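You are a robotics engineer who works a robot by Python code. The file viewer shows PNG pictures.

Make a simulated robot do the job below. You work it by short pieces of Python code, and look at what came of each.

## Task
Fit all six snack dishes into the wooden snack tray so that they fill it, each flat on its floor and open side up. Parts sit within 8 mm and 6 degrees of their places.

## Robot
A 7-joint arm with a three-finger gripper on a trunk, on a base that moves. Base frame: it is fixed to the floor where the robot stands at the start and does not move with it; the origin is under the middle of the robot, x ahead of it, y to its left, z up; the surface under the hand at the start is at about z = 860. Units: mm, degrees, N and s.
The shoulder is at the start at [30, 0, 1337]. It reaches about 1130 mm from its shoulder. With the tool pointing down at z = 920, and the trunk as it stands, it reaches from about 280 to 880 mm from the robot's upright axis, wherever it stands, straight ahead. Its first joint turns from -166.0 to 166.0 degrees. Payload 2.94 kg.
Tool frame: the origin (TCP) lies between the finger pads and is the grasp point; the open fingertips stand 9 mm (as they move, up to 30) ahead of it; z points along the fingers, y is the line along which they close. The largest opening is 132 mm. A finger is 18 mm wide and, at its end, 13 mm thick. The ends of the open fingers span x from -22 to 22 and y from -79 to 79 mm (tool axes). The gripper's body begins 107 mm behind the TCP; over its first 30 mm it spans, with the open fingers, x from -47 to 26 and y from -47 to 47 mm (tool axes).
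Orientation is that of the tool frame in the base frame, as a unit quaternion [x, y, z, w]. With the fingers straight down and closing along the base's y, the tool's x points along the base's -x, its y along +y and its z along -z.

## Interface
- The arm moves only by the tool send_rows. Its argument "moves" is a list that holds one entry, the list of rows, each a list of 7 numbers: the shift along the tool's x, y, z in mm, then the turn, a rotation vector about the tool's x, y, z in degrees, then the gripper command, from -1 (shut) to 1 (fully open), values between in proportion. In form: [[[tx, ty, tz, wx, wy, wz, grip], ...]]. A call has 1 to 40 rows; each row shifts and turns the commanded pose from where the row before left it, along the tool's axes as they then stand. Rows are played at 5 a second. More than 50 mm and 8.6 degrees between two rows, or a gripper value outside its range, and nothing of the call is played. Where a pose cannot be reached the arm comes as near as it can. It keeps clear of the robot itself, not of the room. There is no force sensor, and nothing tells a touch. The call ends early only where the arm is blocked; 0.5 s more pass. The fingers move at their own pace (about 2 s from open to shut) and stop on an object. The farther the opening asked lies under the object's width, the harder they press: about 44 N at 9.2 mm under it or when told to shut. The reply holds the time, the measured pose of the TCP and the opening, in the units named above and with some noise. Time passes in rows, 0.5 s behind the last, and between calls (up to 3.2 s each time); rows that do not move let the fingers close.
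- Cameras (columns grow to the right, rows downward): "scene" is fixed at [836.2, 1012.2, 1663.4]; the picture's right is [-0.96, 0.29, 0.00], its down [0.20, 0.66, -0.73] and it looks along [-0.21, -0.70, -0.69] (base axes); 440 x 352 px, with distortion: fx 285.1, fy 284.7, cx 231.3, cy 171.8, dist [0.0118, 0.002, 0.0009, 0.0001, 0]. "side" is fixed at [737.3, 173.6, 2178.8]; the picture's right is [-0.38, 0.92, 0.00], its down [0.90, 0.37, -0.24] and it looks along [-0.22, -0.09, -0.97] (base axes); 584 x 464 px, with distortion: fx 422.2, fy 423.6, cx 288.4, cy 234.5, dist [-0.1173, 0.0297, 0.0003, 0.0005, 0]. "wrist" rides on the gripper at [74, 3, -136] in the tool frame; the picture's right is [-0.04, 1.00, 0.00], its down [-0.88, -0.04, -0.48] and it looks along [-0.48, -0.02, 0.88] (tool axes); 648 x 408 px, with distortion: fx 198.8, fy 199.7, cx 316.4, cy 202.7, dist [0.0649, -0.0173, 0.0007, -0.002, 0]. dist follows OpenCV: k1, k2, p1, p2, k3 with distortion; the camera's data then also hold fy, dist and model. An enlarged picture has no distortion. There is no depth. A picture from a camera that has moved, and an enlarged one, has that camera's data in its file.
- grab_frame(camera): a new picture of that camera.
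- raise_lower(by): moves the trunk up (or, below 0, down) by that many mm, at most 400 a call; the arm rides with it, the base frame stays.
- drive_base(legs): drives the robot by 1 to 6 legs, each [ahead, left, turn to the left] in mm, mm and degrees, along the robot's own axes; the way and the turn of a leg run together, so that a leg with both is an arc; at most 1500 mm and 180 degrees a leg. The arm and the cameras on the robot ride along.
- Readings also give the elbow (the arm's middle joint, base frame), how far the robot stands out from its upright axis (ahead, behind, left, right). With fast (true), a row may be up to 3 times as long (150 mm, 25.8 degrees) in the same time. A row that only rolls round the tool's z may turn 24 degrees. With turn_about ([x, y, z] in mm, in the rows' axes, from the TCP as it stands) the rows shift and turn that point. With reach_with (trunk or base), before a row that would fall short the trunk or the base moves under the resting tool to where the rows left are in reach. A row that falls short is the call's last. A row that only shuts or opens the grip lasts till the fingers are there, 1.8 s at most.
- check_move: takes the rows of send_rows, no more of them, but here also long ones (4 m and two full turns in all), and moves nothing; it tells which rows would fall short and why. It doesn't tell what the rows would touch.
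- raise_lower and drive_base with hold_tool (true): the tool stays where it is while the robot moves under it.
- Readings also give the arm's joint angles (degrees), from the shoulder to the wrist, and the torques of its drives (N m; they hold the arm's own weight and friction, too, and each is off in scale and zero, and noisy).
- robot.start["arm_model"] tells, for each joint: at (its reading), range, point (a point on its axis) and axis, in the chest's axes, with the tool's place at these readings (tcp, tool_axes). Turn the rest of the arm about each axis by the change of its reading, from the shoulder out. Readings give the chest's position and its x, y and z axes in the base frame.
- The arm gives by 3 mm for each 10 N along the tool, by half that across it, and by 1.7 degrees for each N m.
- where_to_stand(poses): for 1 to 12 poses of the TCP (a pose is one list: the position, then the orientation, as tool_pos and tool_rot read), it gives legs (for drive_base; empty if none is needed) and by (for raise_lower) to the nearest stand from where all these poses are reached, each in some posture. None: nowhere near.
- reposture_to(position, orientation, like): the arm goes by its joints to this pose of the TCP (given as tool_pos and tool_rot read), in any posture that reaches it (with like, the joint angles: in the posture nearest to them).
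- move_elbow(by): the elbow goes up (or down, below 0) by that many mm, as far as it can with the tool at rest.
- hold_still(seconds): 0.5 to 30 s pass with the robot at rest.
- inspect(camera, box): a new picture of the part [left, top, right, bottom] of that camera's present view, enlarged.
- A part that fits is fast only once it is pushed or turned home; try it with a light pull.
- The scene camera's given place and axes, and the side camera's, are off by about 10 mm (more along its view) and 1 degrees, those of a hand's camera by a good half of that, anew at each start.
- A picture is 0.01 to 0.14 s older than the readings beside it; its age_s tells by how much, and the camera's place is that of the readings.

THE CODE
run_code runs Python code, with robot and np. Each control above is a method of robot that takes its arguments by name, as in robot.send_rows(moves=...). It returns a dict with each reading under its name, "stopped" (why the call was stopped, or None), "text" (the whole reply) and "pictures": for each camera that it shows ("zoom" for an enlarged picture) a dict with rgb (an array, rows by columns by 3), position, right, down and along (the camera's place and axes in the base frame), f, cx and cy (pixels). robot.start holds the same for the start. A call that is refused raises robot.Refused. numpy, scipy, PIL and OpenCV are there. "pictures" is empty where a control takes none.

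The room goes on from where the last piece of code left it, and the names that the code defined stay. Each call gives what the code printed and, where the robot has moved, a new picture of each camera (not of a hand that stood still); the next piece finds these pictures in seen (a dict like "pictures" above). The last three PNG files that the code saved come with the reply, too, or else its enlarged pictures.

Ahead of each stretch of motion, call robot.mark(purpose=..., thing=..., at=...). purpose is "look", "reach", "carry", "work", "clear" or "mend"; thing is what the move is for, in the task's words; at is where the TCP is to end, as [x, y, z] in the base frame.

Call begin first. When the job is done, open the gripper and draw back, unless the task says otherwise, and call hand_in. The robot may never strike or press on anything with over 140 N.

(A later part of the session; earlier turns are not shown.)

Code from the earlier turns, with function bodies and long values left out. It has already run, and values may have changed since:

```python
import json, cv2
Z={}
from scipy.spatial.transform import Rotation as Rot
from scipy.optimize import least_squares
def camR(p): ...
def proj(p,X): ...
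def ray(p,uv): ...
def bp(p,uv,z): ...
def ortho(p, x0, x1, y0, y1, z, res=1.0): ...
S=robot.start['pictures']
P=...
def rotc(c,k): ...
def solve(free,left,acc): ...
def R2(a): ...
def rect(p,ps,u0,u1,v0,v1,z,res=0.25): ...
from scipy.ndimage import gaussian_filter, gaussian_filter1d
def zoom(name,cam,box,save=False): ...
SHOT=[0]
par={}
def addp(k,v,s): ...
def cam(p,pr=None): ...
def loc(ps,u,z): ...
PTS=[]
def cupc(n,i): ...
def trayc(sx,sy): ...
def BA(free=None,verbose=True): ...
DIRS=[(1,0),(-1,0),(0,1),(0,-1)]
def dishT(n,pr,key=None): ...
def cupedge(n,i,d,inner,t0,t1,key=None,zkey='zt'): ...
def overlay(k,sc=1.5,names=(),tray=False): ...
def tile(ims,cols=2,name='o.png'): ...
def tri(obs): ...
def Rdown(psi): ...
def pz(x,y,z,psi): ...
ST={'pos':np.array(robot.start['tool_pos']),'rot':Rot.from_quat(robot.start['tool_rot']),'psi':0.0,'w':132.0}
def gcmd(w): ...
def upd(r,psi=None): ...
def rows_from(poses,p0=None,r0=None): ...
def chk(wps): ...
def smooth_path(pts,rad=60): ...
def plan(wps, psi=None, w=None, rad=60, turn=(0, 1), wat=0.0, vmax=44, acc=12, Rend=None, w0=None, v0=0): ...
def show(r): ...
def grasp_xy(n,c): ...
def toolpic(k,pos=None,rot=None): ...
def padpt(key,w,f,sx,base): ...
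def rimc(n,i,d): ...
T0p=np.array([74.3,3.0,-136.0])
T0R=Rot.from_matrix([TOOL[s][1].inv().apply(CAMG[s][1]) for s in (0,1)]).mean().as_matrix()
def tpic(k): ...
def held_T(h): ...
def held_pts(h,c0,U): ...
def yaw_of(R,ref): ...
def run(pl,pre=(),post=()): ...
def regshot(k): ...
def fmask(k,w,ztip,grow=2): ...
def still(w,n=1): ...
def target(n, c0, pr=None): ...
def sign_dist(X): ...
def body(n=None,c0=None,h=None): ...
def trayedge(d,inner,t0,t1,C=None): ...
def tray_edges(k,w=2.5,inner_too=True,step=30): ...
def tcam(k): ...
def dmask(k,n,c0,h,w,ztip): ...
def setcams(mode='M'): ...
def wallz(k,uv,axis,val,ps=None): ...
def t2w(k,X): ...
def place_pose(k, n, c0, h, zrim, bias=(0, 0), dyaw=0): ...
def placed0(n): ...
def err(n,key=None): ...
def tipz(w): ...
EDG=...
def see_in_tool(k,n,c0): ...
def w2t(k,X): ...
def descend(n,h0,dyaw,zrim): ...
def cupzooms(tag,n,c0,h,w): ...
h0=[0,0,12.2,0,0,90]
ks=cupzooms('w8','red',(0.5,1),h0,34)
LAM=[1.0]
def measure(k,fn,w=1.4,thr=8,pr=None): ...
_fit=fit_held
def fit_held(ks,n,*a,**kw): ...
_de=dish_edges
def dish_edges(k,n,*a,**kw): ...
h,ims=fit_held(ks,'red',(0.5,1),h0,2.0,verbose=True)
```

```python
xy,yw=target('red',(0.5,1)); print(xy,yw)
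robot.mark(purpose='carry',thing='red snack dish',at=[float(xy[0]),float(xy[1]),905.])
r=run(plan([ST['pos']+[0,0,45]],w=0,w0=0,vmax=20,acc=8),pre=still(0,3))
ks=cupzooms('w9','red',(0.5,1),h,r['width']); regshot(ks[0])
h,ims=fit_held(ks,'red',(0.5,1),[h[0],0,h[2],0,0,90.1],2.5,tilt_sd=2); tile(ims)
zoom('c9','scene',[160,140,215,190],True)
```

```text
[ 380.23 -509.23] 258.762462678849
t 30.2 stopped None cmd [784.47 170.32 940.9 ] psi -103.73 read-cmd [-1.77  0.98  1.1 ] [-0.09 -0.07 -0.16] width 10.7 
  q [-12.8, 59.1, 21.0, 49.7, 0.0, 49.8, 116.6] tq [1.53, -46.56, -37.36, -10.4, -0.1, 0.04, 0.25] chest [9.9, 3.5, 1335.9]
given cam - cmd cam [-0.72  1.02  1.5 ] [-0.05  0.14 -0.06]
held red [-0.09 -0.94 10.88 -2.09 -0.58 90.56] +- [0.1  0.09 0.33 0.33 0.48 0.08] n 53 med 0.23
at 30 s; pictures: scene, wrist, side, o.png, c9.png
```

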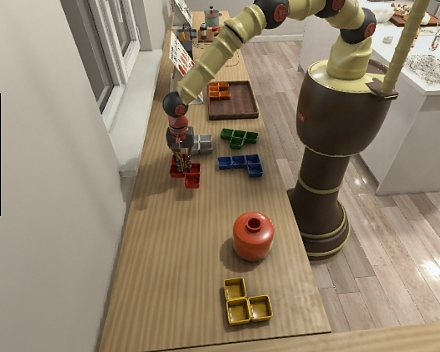

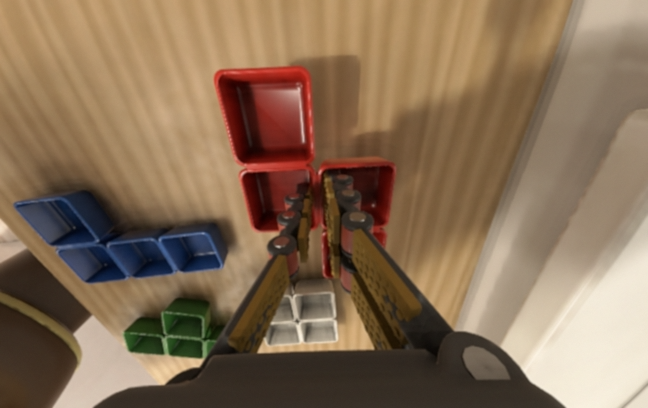

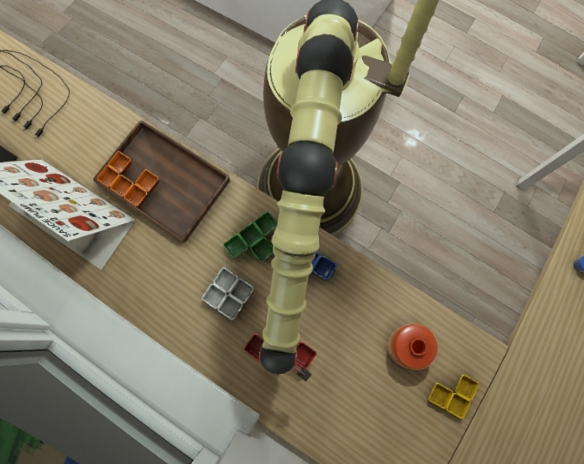

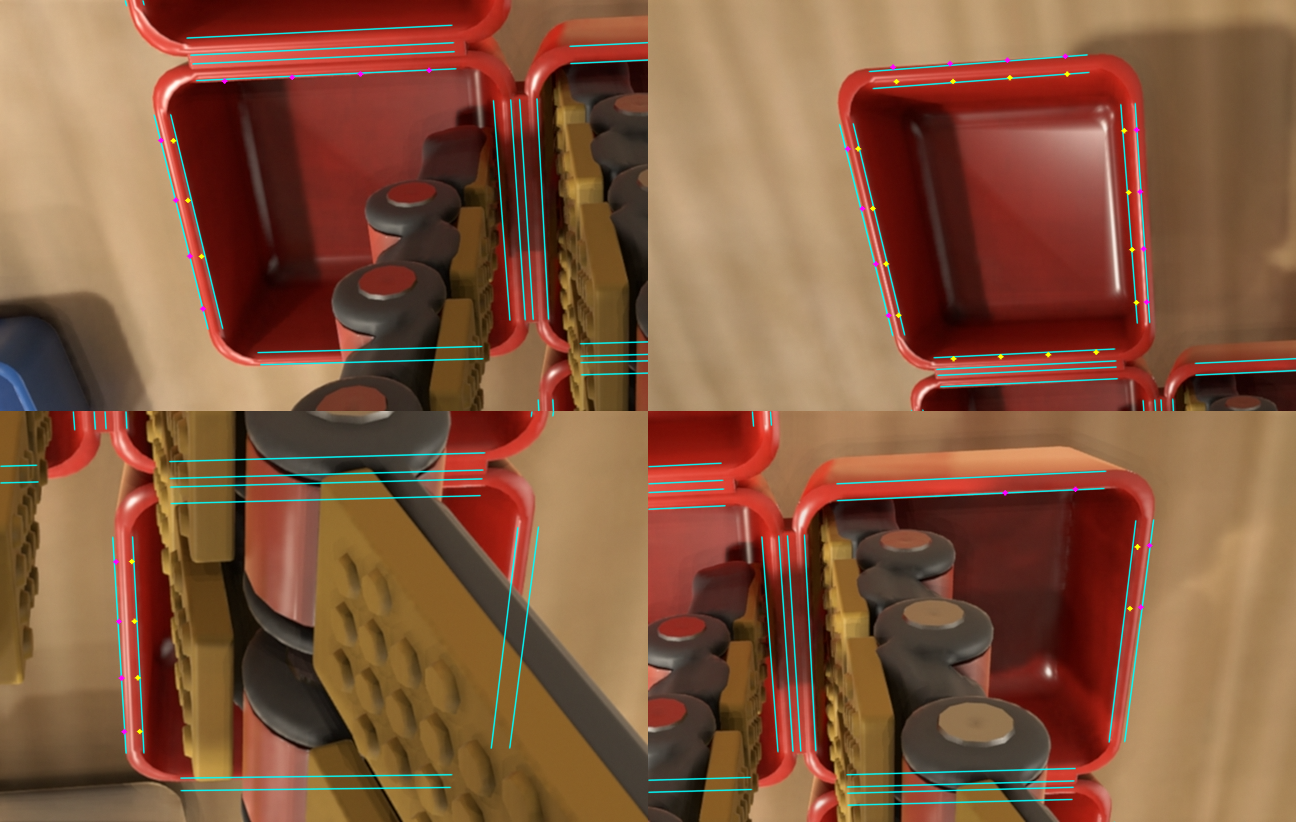

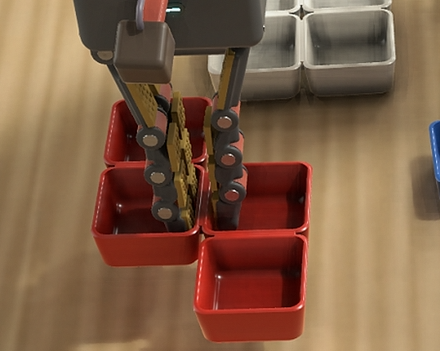

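```python
FEAT={'red':(1,-.7,0),'orange':(1,0,-.9),'green':(-.7,1,0),'blue':(-.7,0,1),'white':(-.2,0,1),'yellow':(.5,.5,-.9)}
def handmask(k,w,grow=1.5,wk=None):
    p=Z[k]; m=np.zeros(p['rgb'].shape[:2],np.uint8); zt_=tipz(w); blocks=[]
    for x0,x1,sg in((-9,9,-1),(-22,22,1)):
        for (za,ya0,ya1),(zb,yb0,yb1) in (((0,0,12),(24,0,15)),((24,0,21),(50,1,24)),((50,1,24),(85,3,29)),((80,3,27),(135,-w/2+10,-w/2+45))):
            blocks.append([[x+np.sign(x)*grow,sg*(w/2+y),zt_-z+(grow if z==0 else 0)] for x in(x0,x1) for z,ys in((za,(ya0-grow,ya1+grow)),(zb,(yb0-grow,yb1+grow))) for y in ys])
    if p['cam']!='wrist':
        blocks.append([[x,y,z] for x in(-50,32) for y in(-50,50) for z in(-100,-320)]); blocks.append([[x,y,z] for x in(30,95) for y in(-16,22) for z in(-115,-175)])
    q=tcam(k) if p['cam']=='wrist' else cam(p)
    for B in blocks:
        B=np.array(B,float)
        if p['cam']!='wrist': B=t2w(wk,B)
        cv2.fillConvexPoly(m,cv2.convexHull(np.clip(proj(q,B),-5000,5000).astype(np.int32)),1)
    p['mask']=m>0
def rim_segments(n):
    out=[]; p=par['cup'][0]
    for i,c in enumerate(P[n]):
        for d in DIRS:
            nb=(c[0]+d[0],c[1]+d[1]) in P[n]; t=np.array([-d[1],d[0]],float)
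            if nb and sum(d)<0: continue
            m=np.array(c)*p+np.array(d)*(p/2 if nb else 27.9)
            for t0,t1 in((-22,-11),(-11,0),(0,11),(11,22)): out.append((i,np.array(d,float),np.array([m+t*t0,m+t*t1]),3.5 if nb else 1.4))
    return out
def ridge(k,q,n,tf,d,U,hw,w):
    p=Z[k]; H,W=p['rgb'].shape[:2]; off=np.arange(-w-hw-1.5,w+hw+1.51,0.1)
    G=(U[0]+np.linspace(0,1,12)[:,None]*(U[1]-U[0]))[:,None,:]+off[None,:,None]*d
    uv=proj(q,tf(G.reshape(-1,2))).reshape(12,len(off),2).astype(np.float32)
    if uv[...,0].min()<0 or uv[...,1].min()<0 or uv[...,0].max()>W-1 or uv[...,1].max()>H-1: return None
    if p.get('mask') is not None and p['mask'][uv[...,1].astype(int),uv[...,0].astype(int)].mean()>0.05: return None
    I=np.median(cv2.remap(p['rgb'].astype(np.float32),uv[...,0],uv[...,1],cv2.INTER_LINEAR),axis=0); F=I@np.array(FEAT[n])
    g=gaussian_filter1d(F,4,order=1)*10; m=int(round(hw*10)); js=np.where(np.abs(off)<=w)[0]
    a,b=g[js-m],-g[js+m]; sc=np.sqrt(np.maximum(a,0)+1)*np.sqrt(np.maximum(b,0)+1)
    j=np.argmax(sc)
    if j in(0,len(js)-1) or min(a[j],b[j])<4: return None
    o=off[js[j]]+0.1*0.5*(sc[j-1]-sc[j+1])/(sc[j-1]-2*sc[j]+sc[j+1]-1e-9)
    return proj(q,tf((U.mean(0)+o*d)[None]))[0]
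def fit2(ks,n,c0,h0,wk=None,w0=3.0,tilt_sd=1.5,verbose=False):
    h=np.array(h0,float); Q={}
    for k in ks:
        if Z[k]['cam']=='wrist': Q[k]=tcam(k)
        else:
            q=dict(cam(Z[k])); o=w2t(wk,q['position']); R=w2t(wk,q['position']+camR(q))-o; q['position']=o; q['right'],q['down'],q['along']=R; Q[k]=q
    for it,w in enumerate([w0,w0,1.5,1.2]):
        E=[]
        for k in ks:
            q=Q[k]; own=int(k[-1]) if k[-3:-1]=='_c' else None
            for i,d,U,hw in rim_segments(n):
                if own is not None and i!=own: continue
                uv=ridge(k,q,n,lambda u:held_pts(h,c0,u),d,U,hw,w)
                if uv is not None: E.append((k,U,uv,q['position'],ray(q,uv)[0],0.25 if Z[k]['cam']=='wrist' else 0.4,(k,i,tuple(d))))
        UU=np.array([e[1] for e in E]); CC=np.array([e[3] for e in E]); DD=np.array([e[4] for e in E]); SS=np.array([e[5] for e in E])
        def f(x):
            A=held_pts(x,c0,UU.reshape(-1,2)).reshape(-1,2,3)-CC[:,None]; nn=np.cross(A[:,0],A[:,1])
            return np.r_[(nn*DD).sum(1)/np.linalg.norm(nn,axis=1)*np.linalg.norm(A.mean(1),axis=1)/SS,(x-np.array(h0))/[5,5,5,tilt_sd,tilt_sd,3]]
        res=least_squares(f,h,loss='cauchy' if it>1 else 'soft_l1',f_scale=2); h=res.x
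    sd=np.sqrt(np.diag(np.linalg.inv(res.jac.T@res.jac)))
    print('held',n,h,'+-',sd,'n',len(E),'med %.2f'%np.median(np.abs(res.fun[:-6])*SS))
    if verbose:
        D={}
        for e,v in zip(E,res.fun): D.setdefault(e[6],[]).append(v*e[5])
        for kk,v in D.items(): print(kk[0],kk[1],np.array(kk[2]),np.array(v))
    ims=[]
    for k in ks:
        q=Q[k]; im=Z[k]['rgb'].copy()
        for c in P[n]:
            pts=[]
            for j in range(4):
                for a in np.radians(np.linspace(0,90,6)+90*j): pts.append(np.array(c)*par['cup'][0]+R2(90*j)@[22.5,22.5]+5.4*np.array([np.cos(a),np.sin(a)]))
            cv2.polylines(im,[(proj(q,held_pts(h,c0,pts))*16).astype(np.int32)],True,(0,255,255),1,cv2.LINE_AA,4)
        for e in E:
            if e[0]==k: cv2.circle(im,tuple((e[2]*16).astype(int)),34,(255,0,255),-1,cv2.LINE_AA,4)
        ims.append(im)
    return h,ims
k8=['w8_c%d'%i for i in range(4)]
for k in k8: handmask(k,33.5)
h8,_=fit2(k8,'red',(0.5,1),[0,0,12.2,0,0,90])
for k in ks: handmask(k,10.7)
setcams(); handmask('c9',10.7,wk=ks[0])
h9,ims=fit2(ks,'red',(0.5,1),[0,0,12.2,0,0,90],verbose=True)
h9b,ims=fit2(ks+['c9'],'red',(0.5,1),[0,0,12.2,0,0,90],wk=ks[0]); tile(ims)
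```

```text
held red [-0.76 -1.83 11.59 -0.43  0.1  90.13] +- [0.1  0.08 0.25 0.4  0.23 0.08] n 29 med 0.09
held red [-0.34 -0.54 10.95 -0.79 -0.23 90.14] +- [0.11 0.09 0.31 0.35 0.42 0.09] n 25 med 0.02
w9_c0 0 [-1.  0.] [-0.02  0.02 -0.02 -0.02]
w9_c0 0 [0. 1.] [ 0.1   0.02 -0.02 -0.07]
w9_c1 1 [1. 0.] [-0.05 -0.04 -0.    0.1 ]
w9_c1 1 [-1.  0.] [-0.01  0.01  0.01  0.01]
w9_c1 1 [0. 1.] [-0.01  0.06  0.03 -0.11]
w9_c2 2 [-1.  0.] [ 0.11  0.02 -0.05]
w9_c3 3 [1. 0.] [ 0.12 -0.06]
held red [-0.34 -0.55 11.   -0.81 -0.25 90.12] +- [0.09 0.07 0.22 0.26 0.2  0.07] n 49 med 0.08
at 30 s; pictures: o.png
```

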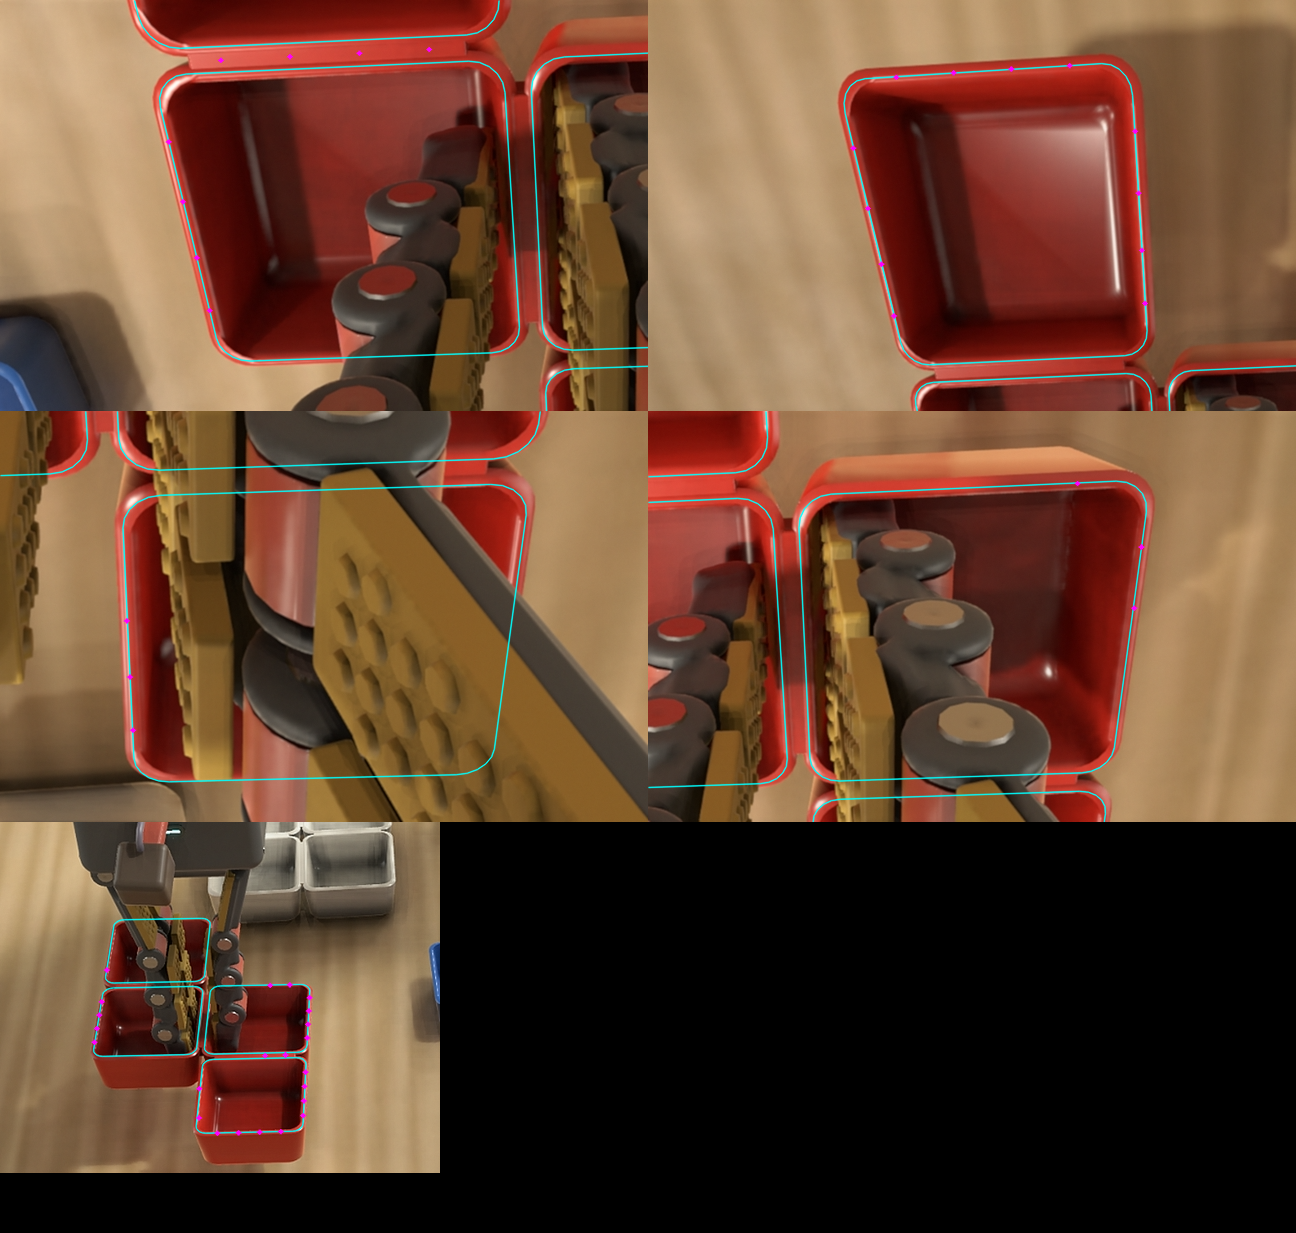

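```python
h=h9b
def carry_pose(n,c0,h,zrim,psi_near):
    # hand pose that holds dish n level over its cells with the rim at zrim
    xy,yw=target(n,c0); Rw=Rot.from_euler('z',yw,degrees=True)*held_T(h).inv()
    return np.r_[xy,zrim]-Rw.apply(h[:3]),Rw,yaw_of(Rw,psi_near)
pp,Rp,psi=carry_pose('red',(0.5,1),h,934,-191); print(pp,psi)
pl=plan([(740,100,968),(pp[0]+25,pp[1]+42,968),pp],psi=psi,Rend=Rp,rad=[60,40],turn=(0.05,0.9))
print(len(pl[0]),min([sign_dist(R.apply(body('red',(0.5,1),h))+p) for p,R,w in pl[0]]))
r=run(pl)
```

```text
[ 380.38 -509.98  944.99] -191.35783965698624
22 77.48244859260384
t 35.7 stopped None cmd [ 380.38 -509.98  944.99] psi -191.36 read-cmd [-0.38  1.98  0.51] [0.26 0.07 0.22] width 10.7 
  q [55.9, 36.7, 35.3, 75.8, 1.5, 32.5, 134.0] tq [0.82, -37.26, -33.25, -7.78, 0.0, -0.04, 0.18] chest [5.3, -4.2, 1337.2]
at 36 s; pictures: scene, wrist, side
```

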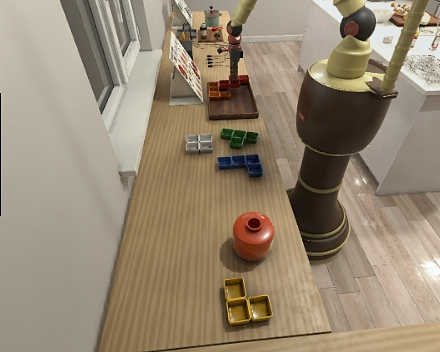

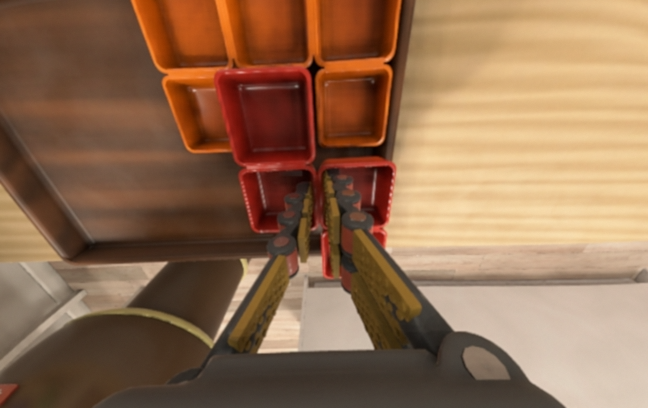

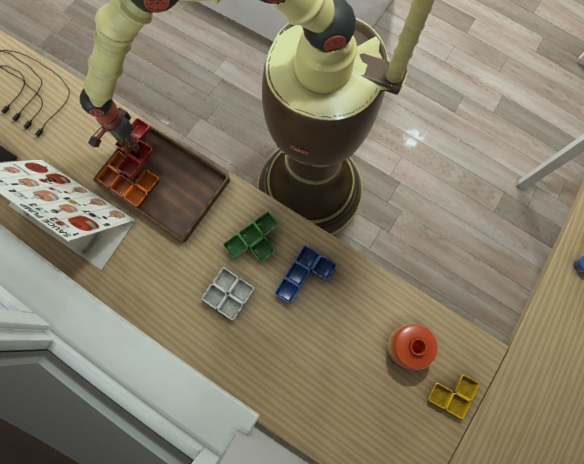

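```python
def ridge_edges(k,n,w=2.0,key=None,zkey='ztP',sg=None):
    key=key or n+'P'; q=cam(Z[k]); out=[]
    for i,d,U,hw in rim_segments(n):
        uv=ridge(k,q,n,lambda u:loc(par[key],u,par[zkey][0]),d,U,hw,w)
        if uv is not None: out.append((k,(lambda U:lambda pr:loc(pr[key],U,pr[zkey][0]))(U),uv,sg or (0.3 if Z[k]['cam']=='wrist' else 0.4)))
    return out
def localBA(E,free,verbose=True):
    e0,p0=list(EDG),list(PTS); EDG[:]=E; PTS[:]=[]
    try: return BA(free=free,verbose=verbose)
    finally: EDG[:]=e0; PTS[:]=p0
def heldmask(k,n,c0,h,w,wk):
    handmask(k,w,2.5,wk); m=Z[k]['mask'].astype(np.uint8); wr=Z[k]['cam']=='wrist'; q=tcam(k) if wr else cam(Z[k])
    if n:
      for c in P[n]:
        X=held_pts(h,c0,[[c[0]*60+dx*s,c[1]*60+dy*s,dz] for dx in(-1,1) for dy in(-1,1) for dz,s in((0.5,30),(-26,27))])
        cv2.fillConvexPoly(m,cv2.convexHull(np.clip(proj(q,X if wr else t2w(wk,X)),-5000,5000).astype(np.int32)),1)
    Z[k]['mask']=m>0
def wtiles(tag):
    ks=[]
    for j,(u,v) in enumerate([(u,v) for v in(0,115,230) for u in(0,153,307,460)]):
        k='%s_t%02dx'%(tag,j); zoom(k,'wrist',[u,v,u+187,v+120]); ks.append(k)
    return ks
def boxzoom(k,camn,X,pad=4):
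    p=dict(S[camn]); p['cam']=camn; p['shot']=0; uv=proj(cam(p),X); H,W=p['rgb'].shape[:2]
    lo=np.maximum(uv.min(0)-pad,0); hi=np.minimum(uv.max(0)+pad,[W-1,H-1]); zoom(k,camn,[lo[0],lo[1],hi[0],hi[1]]); return k
PLACED=['orange']; HOV={}
def hover(n,c0,h,w,usecams=('scene','side')):
    s=SHOT[0]; tag='w%d'%s; kc=cupzooms(tag,n,c0,h,w); kt=wtiles(tag); regshot(kc[0]); setcams()
    for k in kc: handmask(k,w)
    h,_=fit2(kc,n,c0,h)
    for k in kt: heldmask(k,n,c0,h,w,kc[0])
    for it,ww in enumerate([3.0,1.8,1.3]):
        E=[]
        for k in kt:
            E+=tray_edges(k,ww)
            for m in PLACED: E+=ridge_edges(k,m,ww)
        localBA(E,['shot%d'%s],verbose=it==2)
    HOV[s]=E
    X=t2w(kc[0],held_pts(h,c0,[[c[0]*60+a*32,c[1]*60+b*32] for c in P[n] for a in(-1,1) for b in(-1,1)]))
    kf=[boxzoom('%s%d_h'%(cn[:2],s),cn,X) for cn in usecams]
    for k in kf: handmask(k,w,2.5,kc[0])
    ha,_=fit2(kf,n,c0,h,wk=kc[0],w0=2.0,tilt_sd=0.3)
    h,ims=fit2(kc+kf,n,c0,h,wk=kc[0],w0=2.0)
    full=seen['wrist']['rgb'].copy(); pf=dict(seen['wrist']); q0=cam(Z[kt[0]])
    for a in('position','right','down','along'): pf[a]=q0[a]
    full=cv2.resize(full,None,fx=1,fy=1)
    for k,fn,uv,sg in E:
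        u=proj(pf,q0['position']+100*ray(cam(Z[k]),uv)[0]); cv2.circle(full,tuple((u*16).astype(int)),20,(0,255,255),-1,cv2.LINE_AA,4)
    tile([full]+ims[len(kc):]+ims[:1])
    return h,kc[0]
h,wk=hover('red',(0.5,1),h,10.7)
pp,Rp=place_pose(wk,'red',(0.5,1),h,893.3)
```

```text
given cam - cmd cam [-0.87  1.23  1.24] [0.2  0.23 0.25]
held red [-0.61  0.25 14.1  -0.87  3.68 90.15] +- [0.11 0.14 0.38 0.35 0.6  0.13] n 26 med 0.16
rms pts 0 edges 3.0906447690051646 38
rms pts 0 edges 2.393142192407887 37
shot10 [ 0.55 -0.03 -0.47  0.05  0.08 -0.16] +- [0.44 0.39 0.32 0.12 0.11 0.09]
rms pts 0 edges 1.4160355547802894 38
held red [ 0.27  0.19 11.21 -0.57  0.36 90.01] +- [0.09 0.2  0.2  0.21 0.14 0.11] n 61 med 0.13
held red [ 0.19 -0.04 11.19 -0.06  0.35 89.93] +- [0.08 0.08 0.12 0.18 0.12 0.07] n 83 med 0.12
shift [  0.17   0.44 -41.52] turn [-0.76  0.69 -0.14]
at 36 s; pictures: o.png
```

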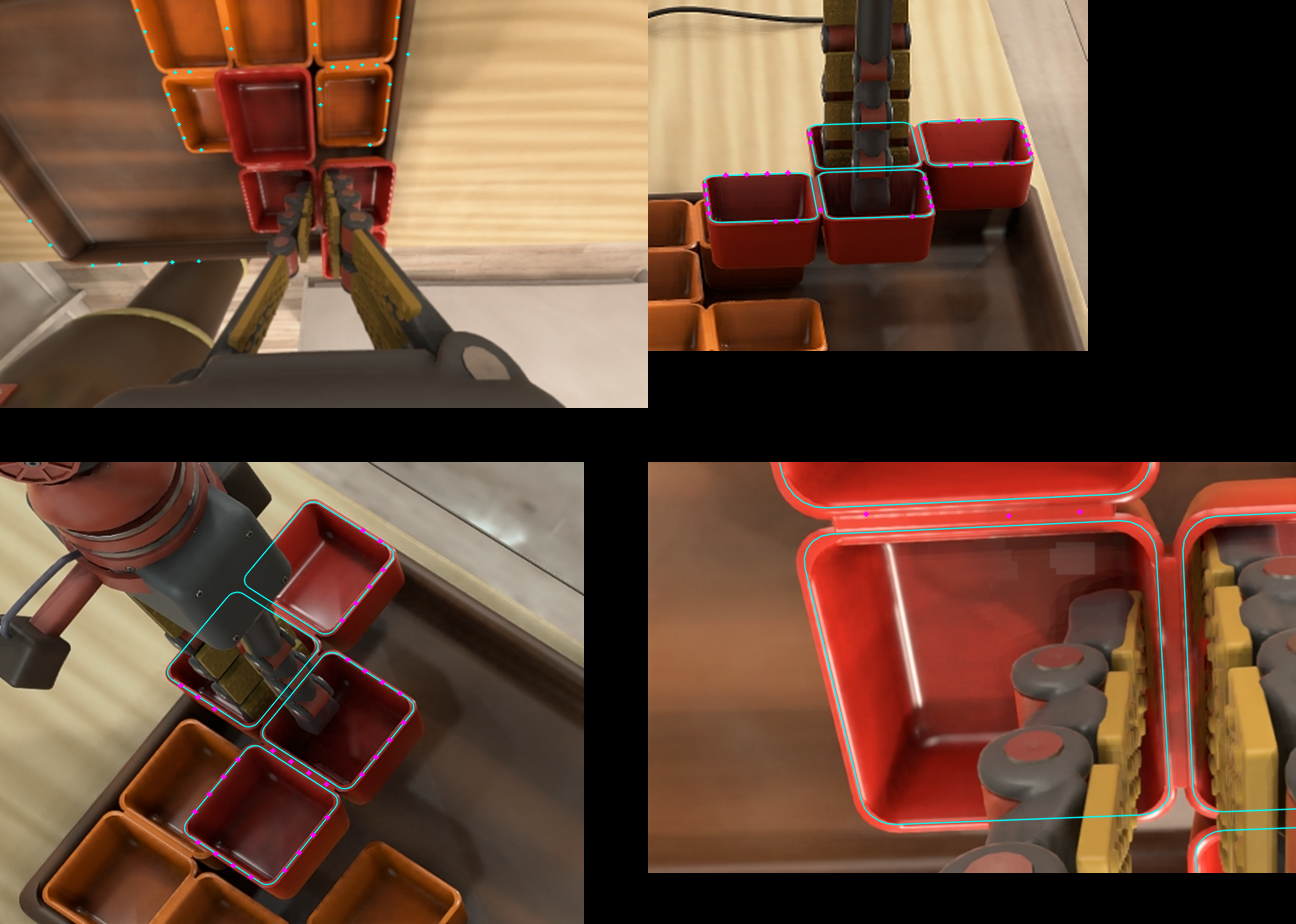

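```python
E=HOV[10]; res=localBA(E,['shot10'],verbose=False)
for e,v in zip(E,res.fun):
    if abs(v)>1.5: print(e[0],e[2],(e[1](par).mean(0)[:2]-par['tray'][:2])@R2(par['tray'][2]),round(v*e[3],2))
kc=['w10_c%d'%i for i in range(4)]
FEAT['red']=(1,-1.3,0.3)
hw_,ims=fit2(kc,'red',(0.5,1),h9b,w0=1.2,verbose=True); tile(ims)
for hh in (h9b,hw_,h): place_pose(wk,'red',(0.5,1),hh,893.3,bias=(0,-0.7))
```

```text
rms pts 0 edges 1.416035410588191 38
w10_t01x [ 77.   246.81] [ 61.48 -14.41] -0.61
w10_t01x [125.32 243.47] [ 61.48 -25.41] -0.72
w10_t01x [557.82 144.34] [  74.99 -120.93] 0.7
w10_t01x [554.94  76.12] [  85.99 -120.93] 0.67
w10_t01x [576.54 347.08] [  36.98 -123.04] -1.07
w10_t02x [140.88 220.63] [  61.49 -145.44] 0.73
w10_t02x [243.93 213.96] [  61.49 -167.44] 0.58
w10_t02x [ 44.   293.15] [  47.98 -123.04] -0.9
w10_t05x [164.93 119.55] [  3.57 -14.42] -0.9
w10_t08x [185.52  49.75] [-97.67 188.77] -0.69
held red [-0.74  0.09 10.41  1.61 -1.66 90.04] +- [0.17 0.1  0.37 0.39 0.48 0.08] n 19 med 0.06
w10_c0 0 [-1.  0.] [0.21 0.03]
w10_c1 1 [1. 0.] [ 0.01 -0.02  0.01  0.04]
w10_c1 1 [-1.  0.] [ 0.16 -0.01 -0.1  -0.2 ]
w10_c1 1 [0. 1.] [-0.29  0.53 -0.12]
w10_c2 2 [-1.  0.] [-0.05  0.  ]
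w10_c3 3 [1. 0.] [-0.18  0.18]
w10_c3 3 [0. 1.] [0.02 0.06]
shift [  0.31  -0.96 -41.72] turn [-0.14 -0.05 -0.34]
shift [  0.66   0.08 -42.29] turn [-2.79 -0.96 -0.27]
shift [  0.03  -0.24 -41.52] turn [-0.76  0.69 -0.14]
at 36 s; pictures: o.png
```

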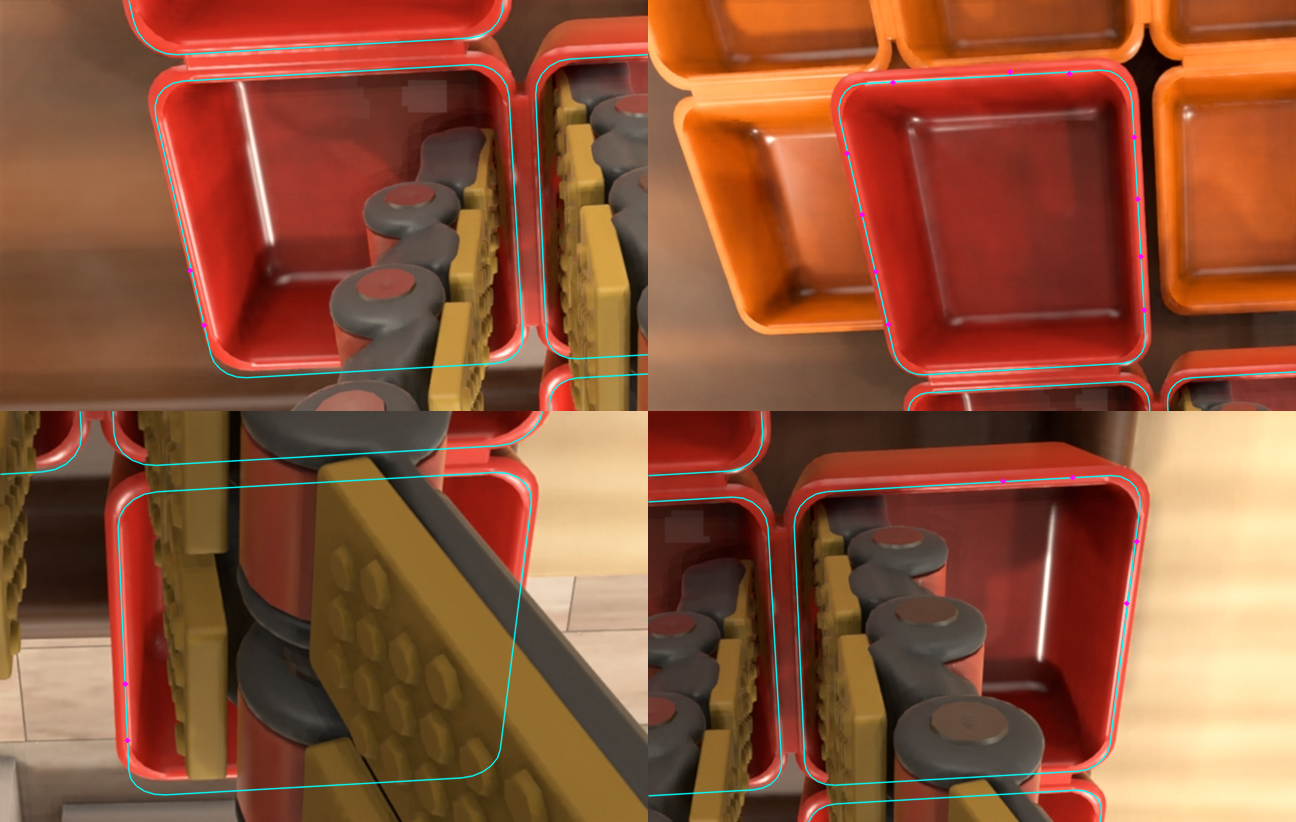

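```python
FEAT['red']=(1,-.7,0)
def lower(n,shift,turn):
    pp=ST['pos']+shift; Rp=Rot.from_rotvec(np.radians(turn))*ST['rot']
    robot.mark(purpose='carry',thing=n+' snack dish',at=[float(v) for v in pp])
    # the small corrections are finished before the dish's foot reaches the rims
    p0,R0=ST['pos'].copy(),ST['rot']; D=-shift[2]; poses=[]
    for f,c in((.08,.5),(.25,1),(.45,1),(.63,1),(.78,1),(.9,1),(.97,1),(1,1)):
        poses.append((p0+np.r_[np.array(shift[:2])*c,-D*f],Rot.from_rotvec(np.radians(turn)*c)*R0,ST['w']))
    return run((poses,ST['psi'],ST['w']))
r=lower('red',np.array([0.15,-0.55,-41.5]),np.array([-0.35,0.3,-0.2]))
def check_placed(n,w,c0=None,h=None):
    s=SHOT[0]; key=n+'P'; addp(key,placed0(n),[5,5,3]); addp('z'+n,894,10)
    X=loc(par[key],[[c[0]*60+a*45,c[1]*60+b*45] for c in P[n] for a in(-1,1) for b in(-1,1)],894.)
    kw='w%d_a'%s; zoom(kw,'wrist',[150,40,490,300]); regshot(kw); setcams()
    kf=[boxzoom('%s%d_p'%(cn[:2],s),cn,X) for cn in('scene','side')]
    for k in kf: handmask(k,w,3,kw)
    for it,ww in enumerate([3,2,1.3]):
        E=[]
        for k in kf: E+=ridge_edges(k,n,ww,zkey='z'+n)
        localBA(E,[key,'z'+n],verbose=it==2)
    err(n)
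    tile([overlay(kf[0],1.35,[(n,key,'z'+n)],True),overlay(kf[1],1.05,[(n,key,'z'+n)],True),Z[kw]['rgb'],Z[kf[0]]['rgb']])
check_placed('red',10.7)
```

```text
t 37.5 stopped None cmd [ 380.53 -510.53  903.49] psi -191.56 read-cmd [-0.13  2.13 -0.19] [0.06 0.06 0.42] width 10.7 
  q [55.6, 40.8, 36.1, 73.5, 0.6, 29.6, 135.1] tq [0.75, -37.88, -31.05, -6.9, 0.19, 0.13, 0.08] chest [5.4, -4.3, 1337.2]
given cam - cmd cam [0.64 3.   1.8 ] [0.1 0.1 0.3]
rms pts 0 edges 0.7952897157389426 55
rms pts 0 edges 0.6186981697567855 52
redP [ 327.59 -468.13  258.73] +- [0.13 0.22 0.09]
zred [894.17] +- [0.24]
rms pts 0 edges 0.5146127469657332 54
red off its place (tray axes) [0.35 0.01] yaw -0.03
at 37 s; pictures: scene, wrist, side, o.png
```

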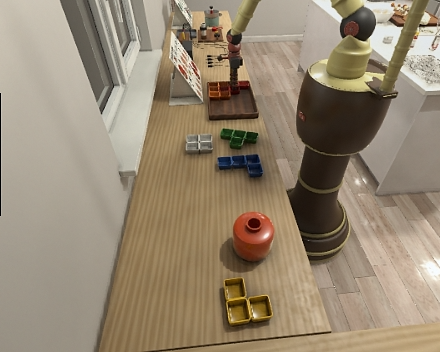

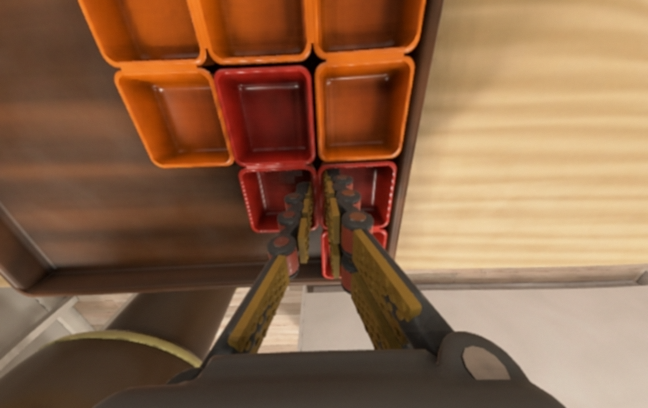

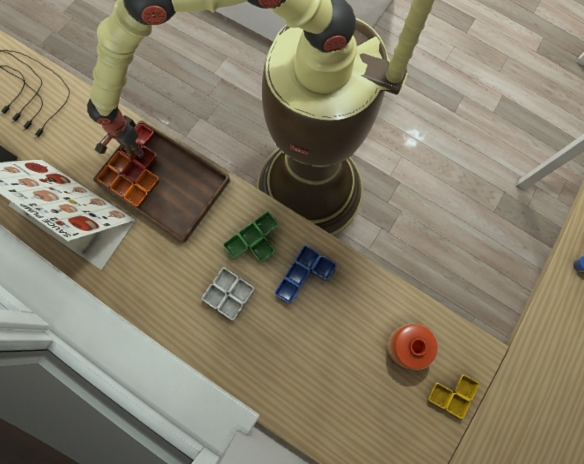

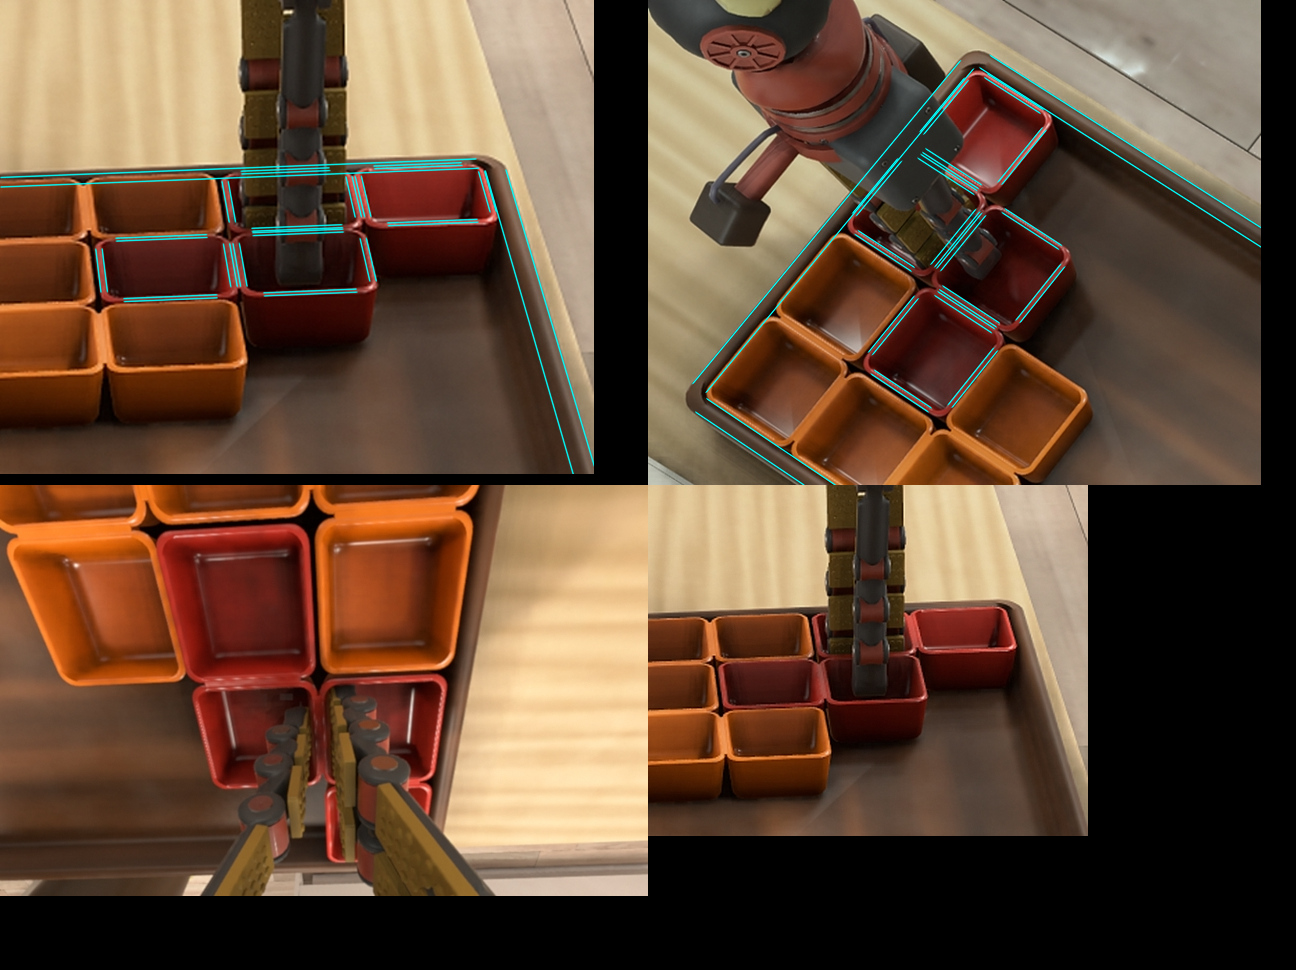

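```python
def release(n,w):
    robot.mark(purpose='clear',thing=n+' snack dish',at=[float(v) for v in ST['pos']+[0,0,45]])
    return run(plan([ST['pos']+[0,0,45]],w=w,w0=w,vmax=30,acc=14),pre=still(w,2))
r=release('red',28); PLACED.append('red')
g=grasp_xy('green',(1,0)); psi=par['green'][2]-90
robot.mark(purpose='reach',thing='green snack dish',at=[float(g[0]),float(g[1]),897.])
pl=plan([(392,-460,975),(g[0],g[1],975),(g[0],g[1],945)],psi=psi,w=90,wat=10,rad=[50,30],turn=(0.03,0.85)); print(len(pl[0]))
r=run(pl)
def pregrasp(n,c0,w):
    s=SHOT[0]; k0='w%d_a'%s; zoom(k0,'wrist',[180,60,460,290]); regshot(k0); setcams()
    h0=see_in_tool(k0,n,c0); kc=cupzooms('w%d'%s,n,c0,h0,w); setcams()
    for k in kc: handmask(k,w)
    for it,ww in enumerate([3,2,1.3]):
        E=[]
        for k in kc: E+=ridge_edges(k,n,ww,key=n,zkey='zt')+dish_edges(k,n,min(ww,1.5),only_occ=True)*(it>0)
        localBA(E,['shot%d'%s],verbose=it==2)
    h1=see_in_tool(k0,n,c0); print('predicted',h0,'measured',h1)
    return h1,overlay(k0,1,[n])
def survey(tag=None):
    s=SHOT[0]; out=[]; ks=[]
    for cn,boxes in(('side',([88,112,190,215],[130,140,238,248])),('scene',([200,76,264,124],))):
        for j,b in enumerate(boxes): k='%s%d_v%dx'%(cn[:2],s,j); zoom(k,cn,b); ks.append(k)
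    for it,ww in enumerate([2.5,1.3]):
        E=[]
        for k in ks:
            for m in PLACED: E+=ridge_edges(k,m,ww)
        localBA(E,[m+'P' for m in PLACED],verbose=False)
    for m in PLACED: err(m)
    return [overlay(k,1 if k[1]=='i' else 1.3,[(m,m+'P','ztP') for m in PLACED],True) for k in ks]
h1,im=pregrasp('green',(1,0),89.6); tile([im]+survey())
```

```text
t 39.9 stopped None cmd [ 380.53 -510.53  948.49] psi -191.56 read-cmd [-0.63  0.53  1.41] [ 0.01  0.11 -0.15] width 28.2 
  q [55.5, 36.1, 35.5, 76.3, -0.2, 31.9, 136.4] tq [0.71, -36.03, -31.72, -7.45, 0.11, -0.01, 0.19] chest [5.3, -4.0, 1337.2]
15
t 43.8 stopped None cmd [492.91 -48.89 945.  ] psi -120.15 read-cmd [-1.71  1.69  0.7 ] [ 0.11 -0.2   0.15] width 89.8 
  q [6.1, 20.1, 45.9, 97.1, 0.6, 16.4, 113.3] tq [1.38, -27.81, -26.88, -4.69, 0.15, -0.17, 0.15] chest [6.6, 0.7, 1336.3]
given cam - cmd cam [-0.32  1.75  1.6 ] [ 0.06 -0.13  0.14]
rms pts 0 edges 0.3755124450467241 58
rms pts 0 edges 0.43214362075879365 88
shot13 [ 1.   -0.33  0.53 -0.07 -0.08  0.11] +- [0.53 0.53 0.2  0.15 0.14 0.07]
rms pts 0 edges 0.4352153906665618 88
predicted [-0.86  0.97 60.41  0.    0.   89.9 ] measured [-0.63  0.22 59.87  0.    0.   90.04]
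rms pts 0 edges 1.4115653743702714 209
rms pts 0 edges 0.8162781488504703 189
orange off its place (tray axes) [ 1.73 -0.48] yaw 0.07
red off its place (tray axes) [ 0.56 -0.37] yaw -0.37
at 44 s; pictures: scene, wrist, side, o.png
```

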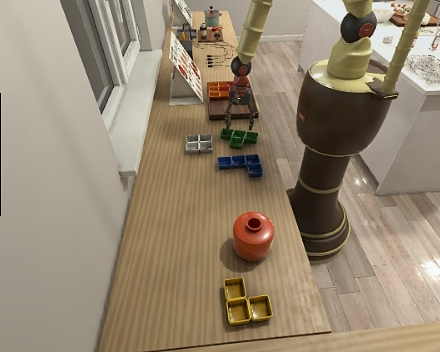

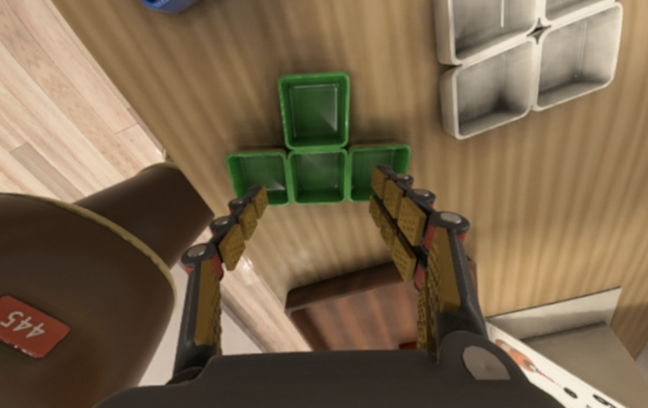

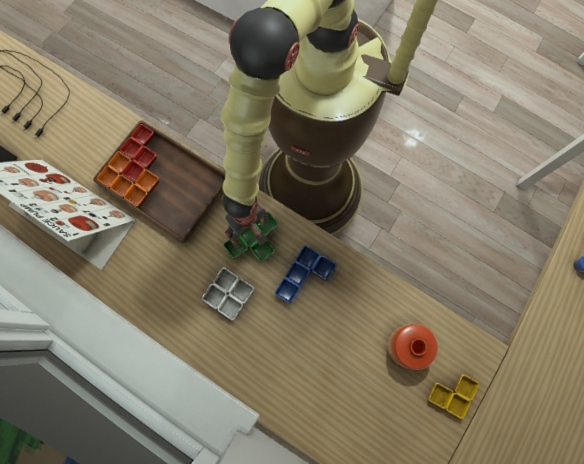

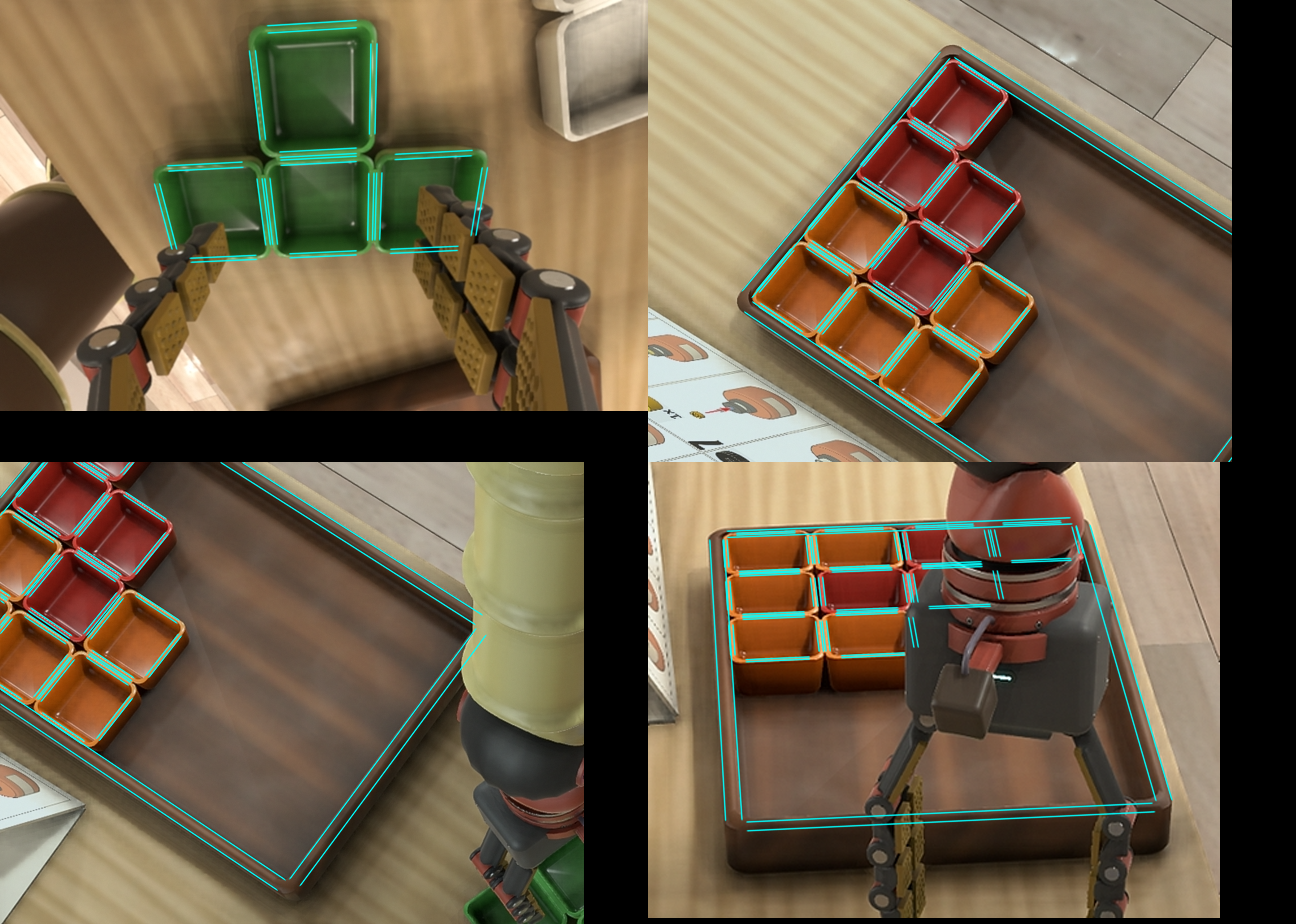

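```python
def fit3(tag,n,c0,h0,w,w0=2.0):
    # held pose from the hand camera and the two fixed cameras together
    kc=cupzooms(tag,n,c0,h0,w); regshot(kc[0]); setcams()
    for k in kc: handmask(k,w)
    return fit2(kc,n,c0,h0,w0=w0,tilt_sd=0.3)
r=descend('green',h1,h1[5]-90,12.2)
h,ims=fit3('w%d'%SHOT[0],'green',(1,0),[0,0,12.2,0,0,90],89.6,2.5); tile(ims)
assert abs(h[0])<2.2 and abs(h[1])<4 and abs(h[2]-12.2)<3
hg=np.array([h[0],-0.3,h[2],0,0,90.1])
pp,Rp,psi=carry_pose('green',(1,0),hg,934,-191); print(pp,psi)
robot.mark(purpose='carry',thing='green snack dish',at=[float(pp[0]),float(pp[1]),905.])
pl=plan([ST['pos']+[0,0,66],(pp[0]+12,pp[1]+30,963),pp],psi=psi,Rend=Rp,w=60,w0=60,rad=[28,30],turn=(0.13,0.9)); print(len(pl[0]))
r=run(pl,pre=still(60,3))
```

```text
t 45.3 stopped None cmd [492.78 -49.55 897.33] psi -120.11 read-cmd [-2.08  0.45  0.87] [ 0.11 -0.2   0.11] width 89.8 
  q [6.2, 25.7, 47.8, 93.4, 0.7, 12.6, 113.1] tq [0.98, -30.32, -26.3, -3.84, 0.11, -0.15, 0.17] chest [6.7, 0.6, 1336.3]
given cam - cmd cam [-3.04 -0.72  1.57] [ 0.09 -0.11  0.18]
held green [ 1.17  0.34 12.67 -0.04 -0.12 90.07] +- [0.09 0.09 0.17 0.16 0.21 0.08] n 35 med 0.07
[ 337.7  -409.3   946.67] -191.337537321151
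15
t 51.0 stopped None cmd [ 337.7  -409.3   946.67] psi -191.34 read-cmd [-1.5   0.9   1.93] [-0.01 -0.11  0.32] width 70.4 
  q [53.3, 24.3, 43.1, 91.0, 0.4, 21.3, 137.3] tq [1.16, -29.83, -29.73, -6.56, 0.1, 0.07, 0.13] chest [4.8, -4.4, 1335.3]
at 51 s; pictures: scene, wrist, side, o.png
```

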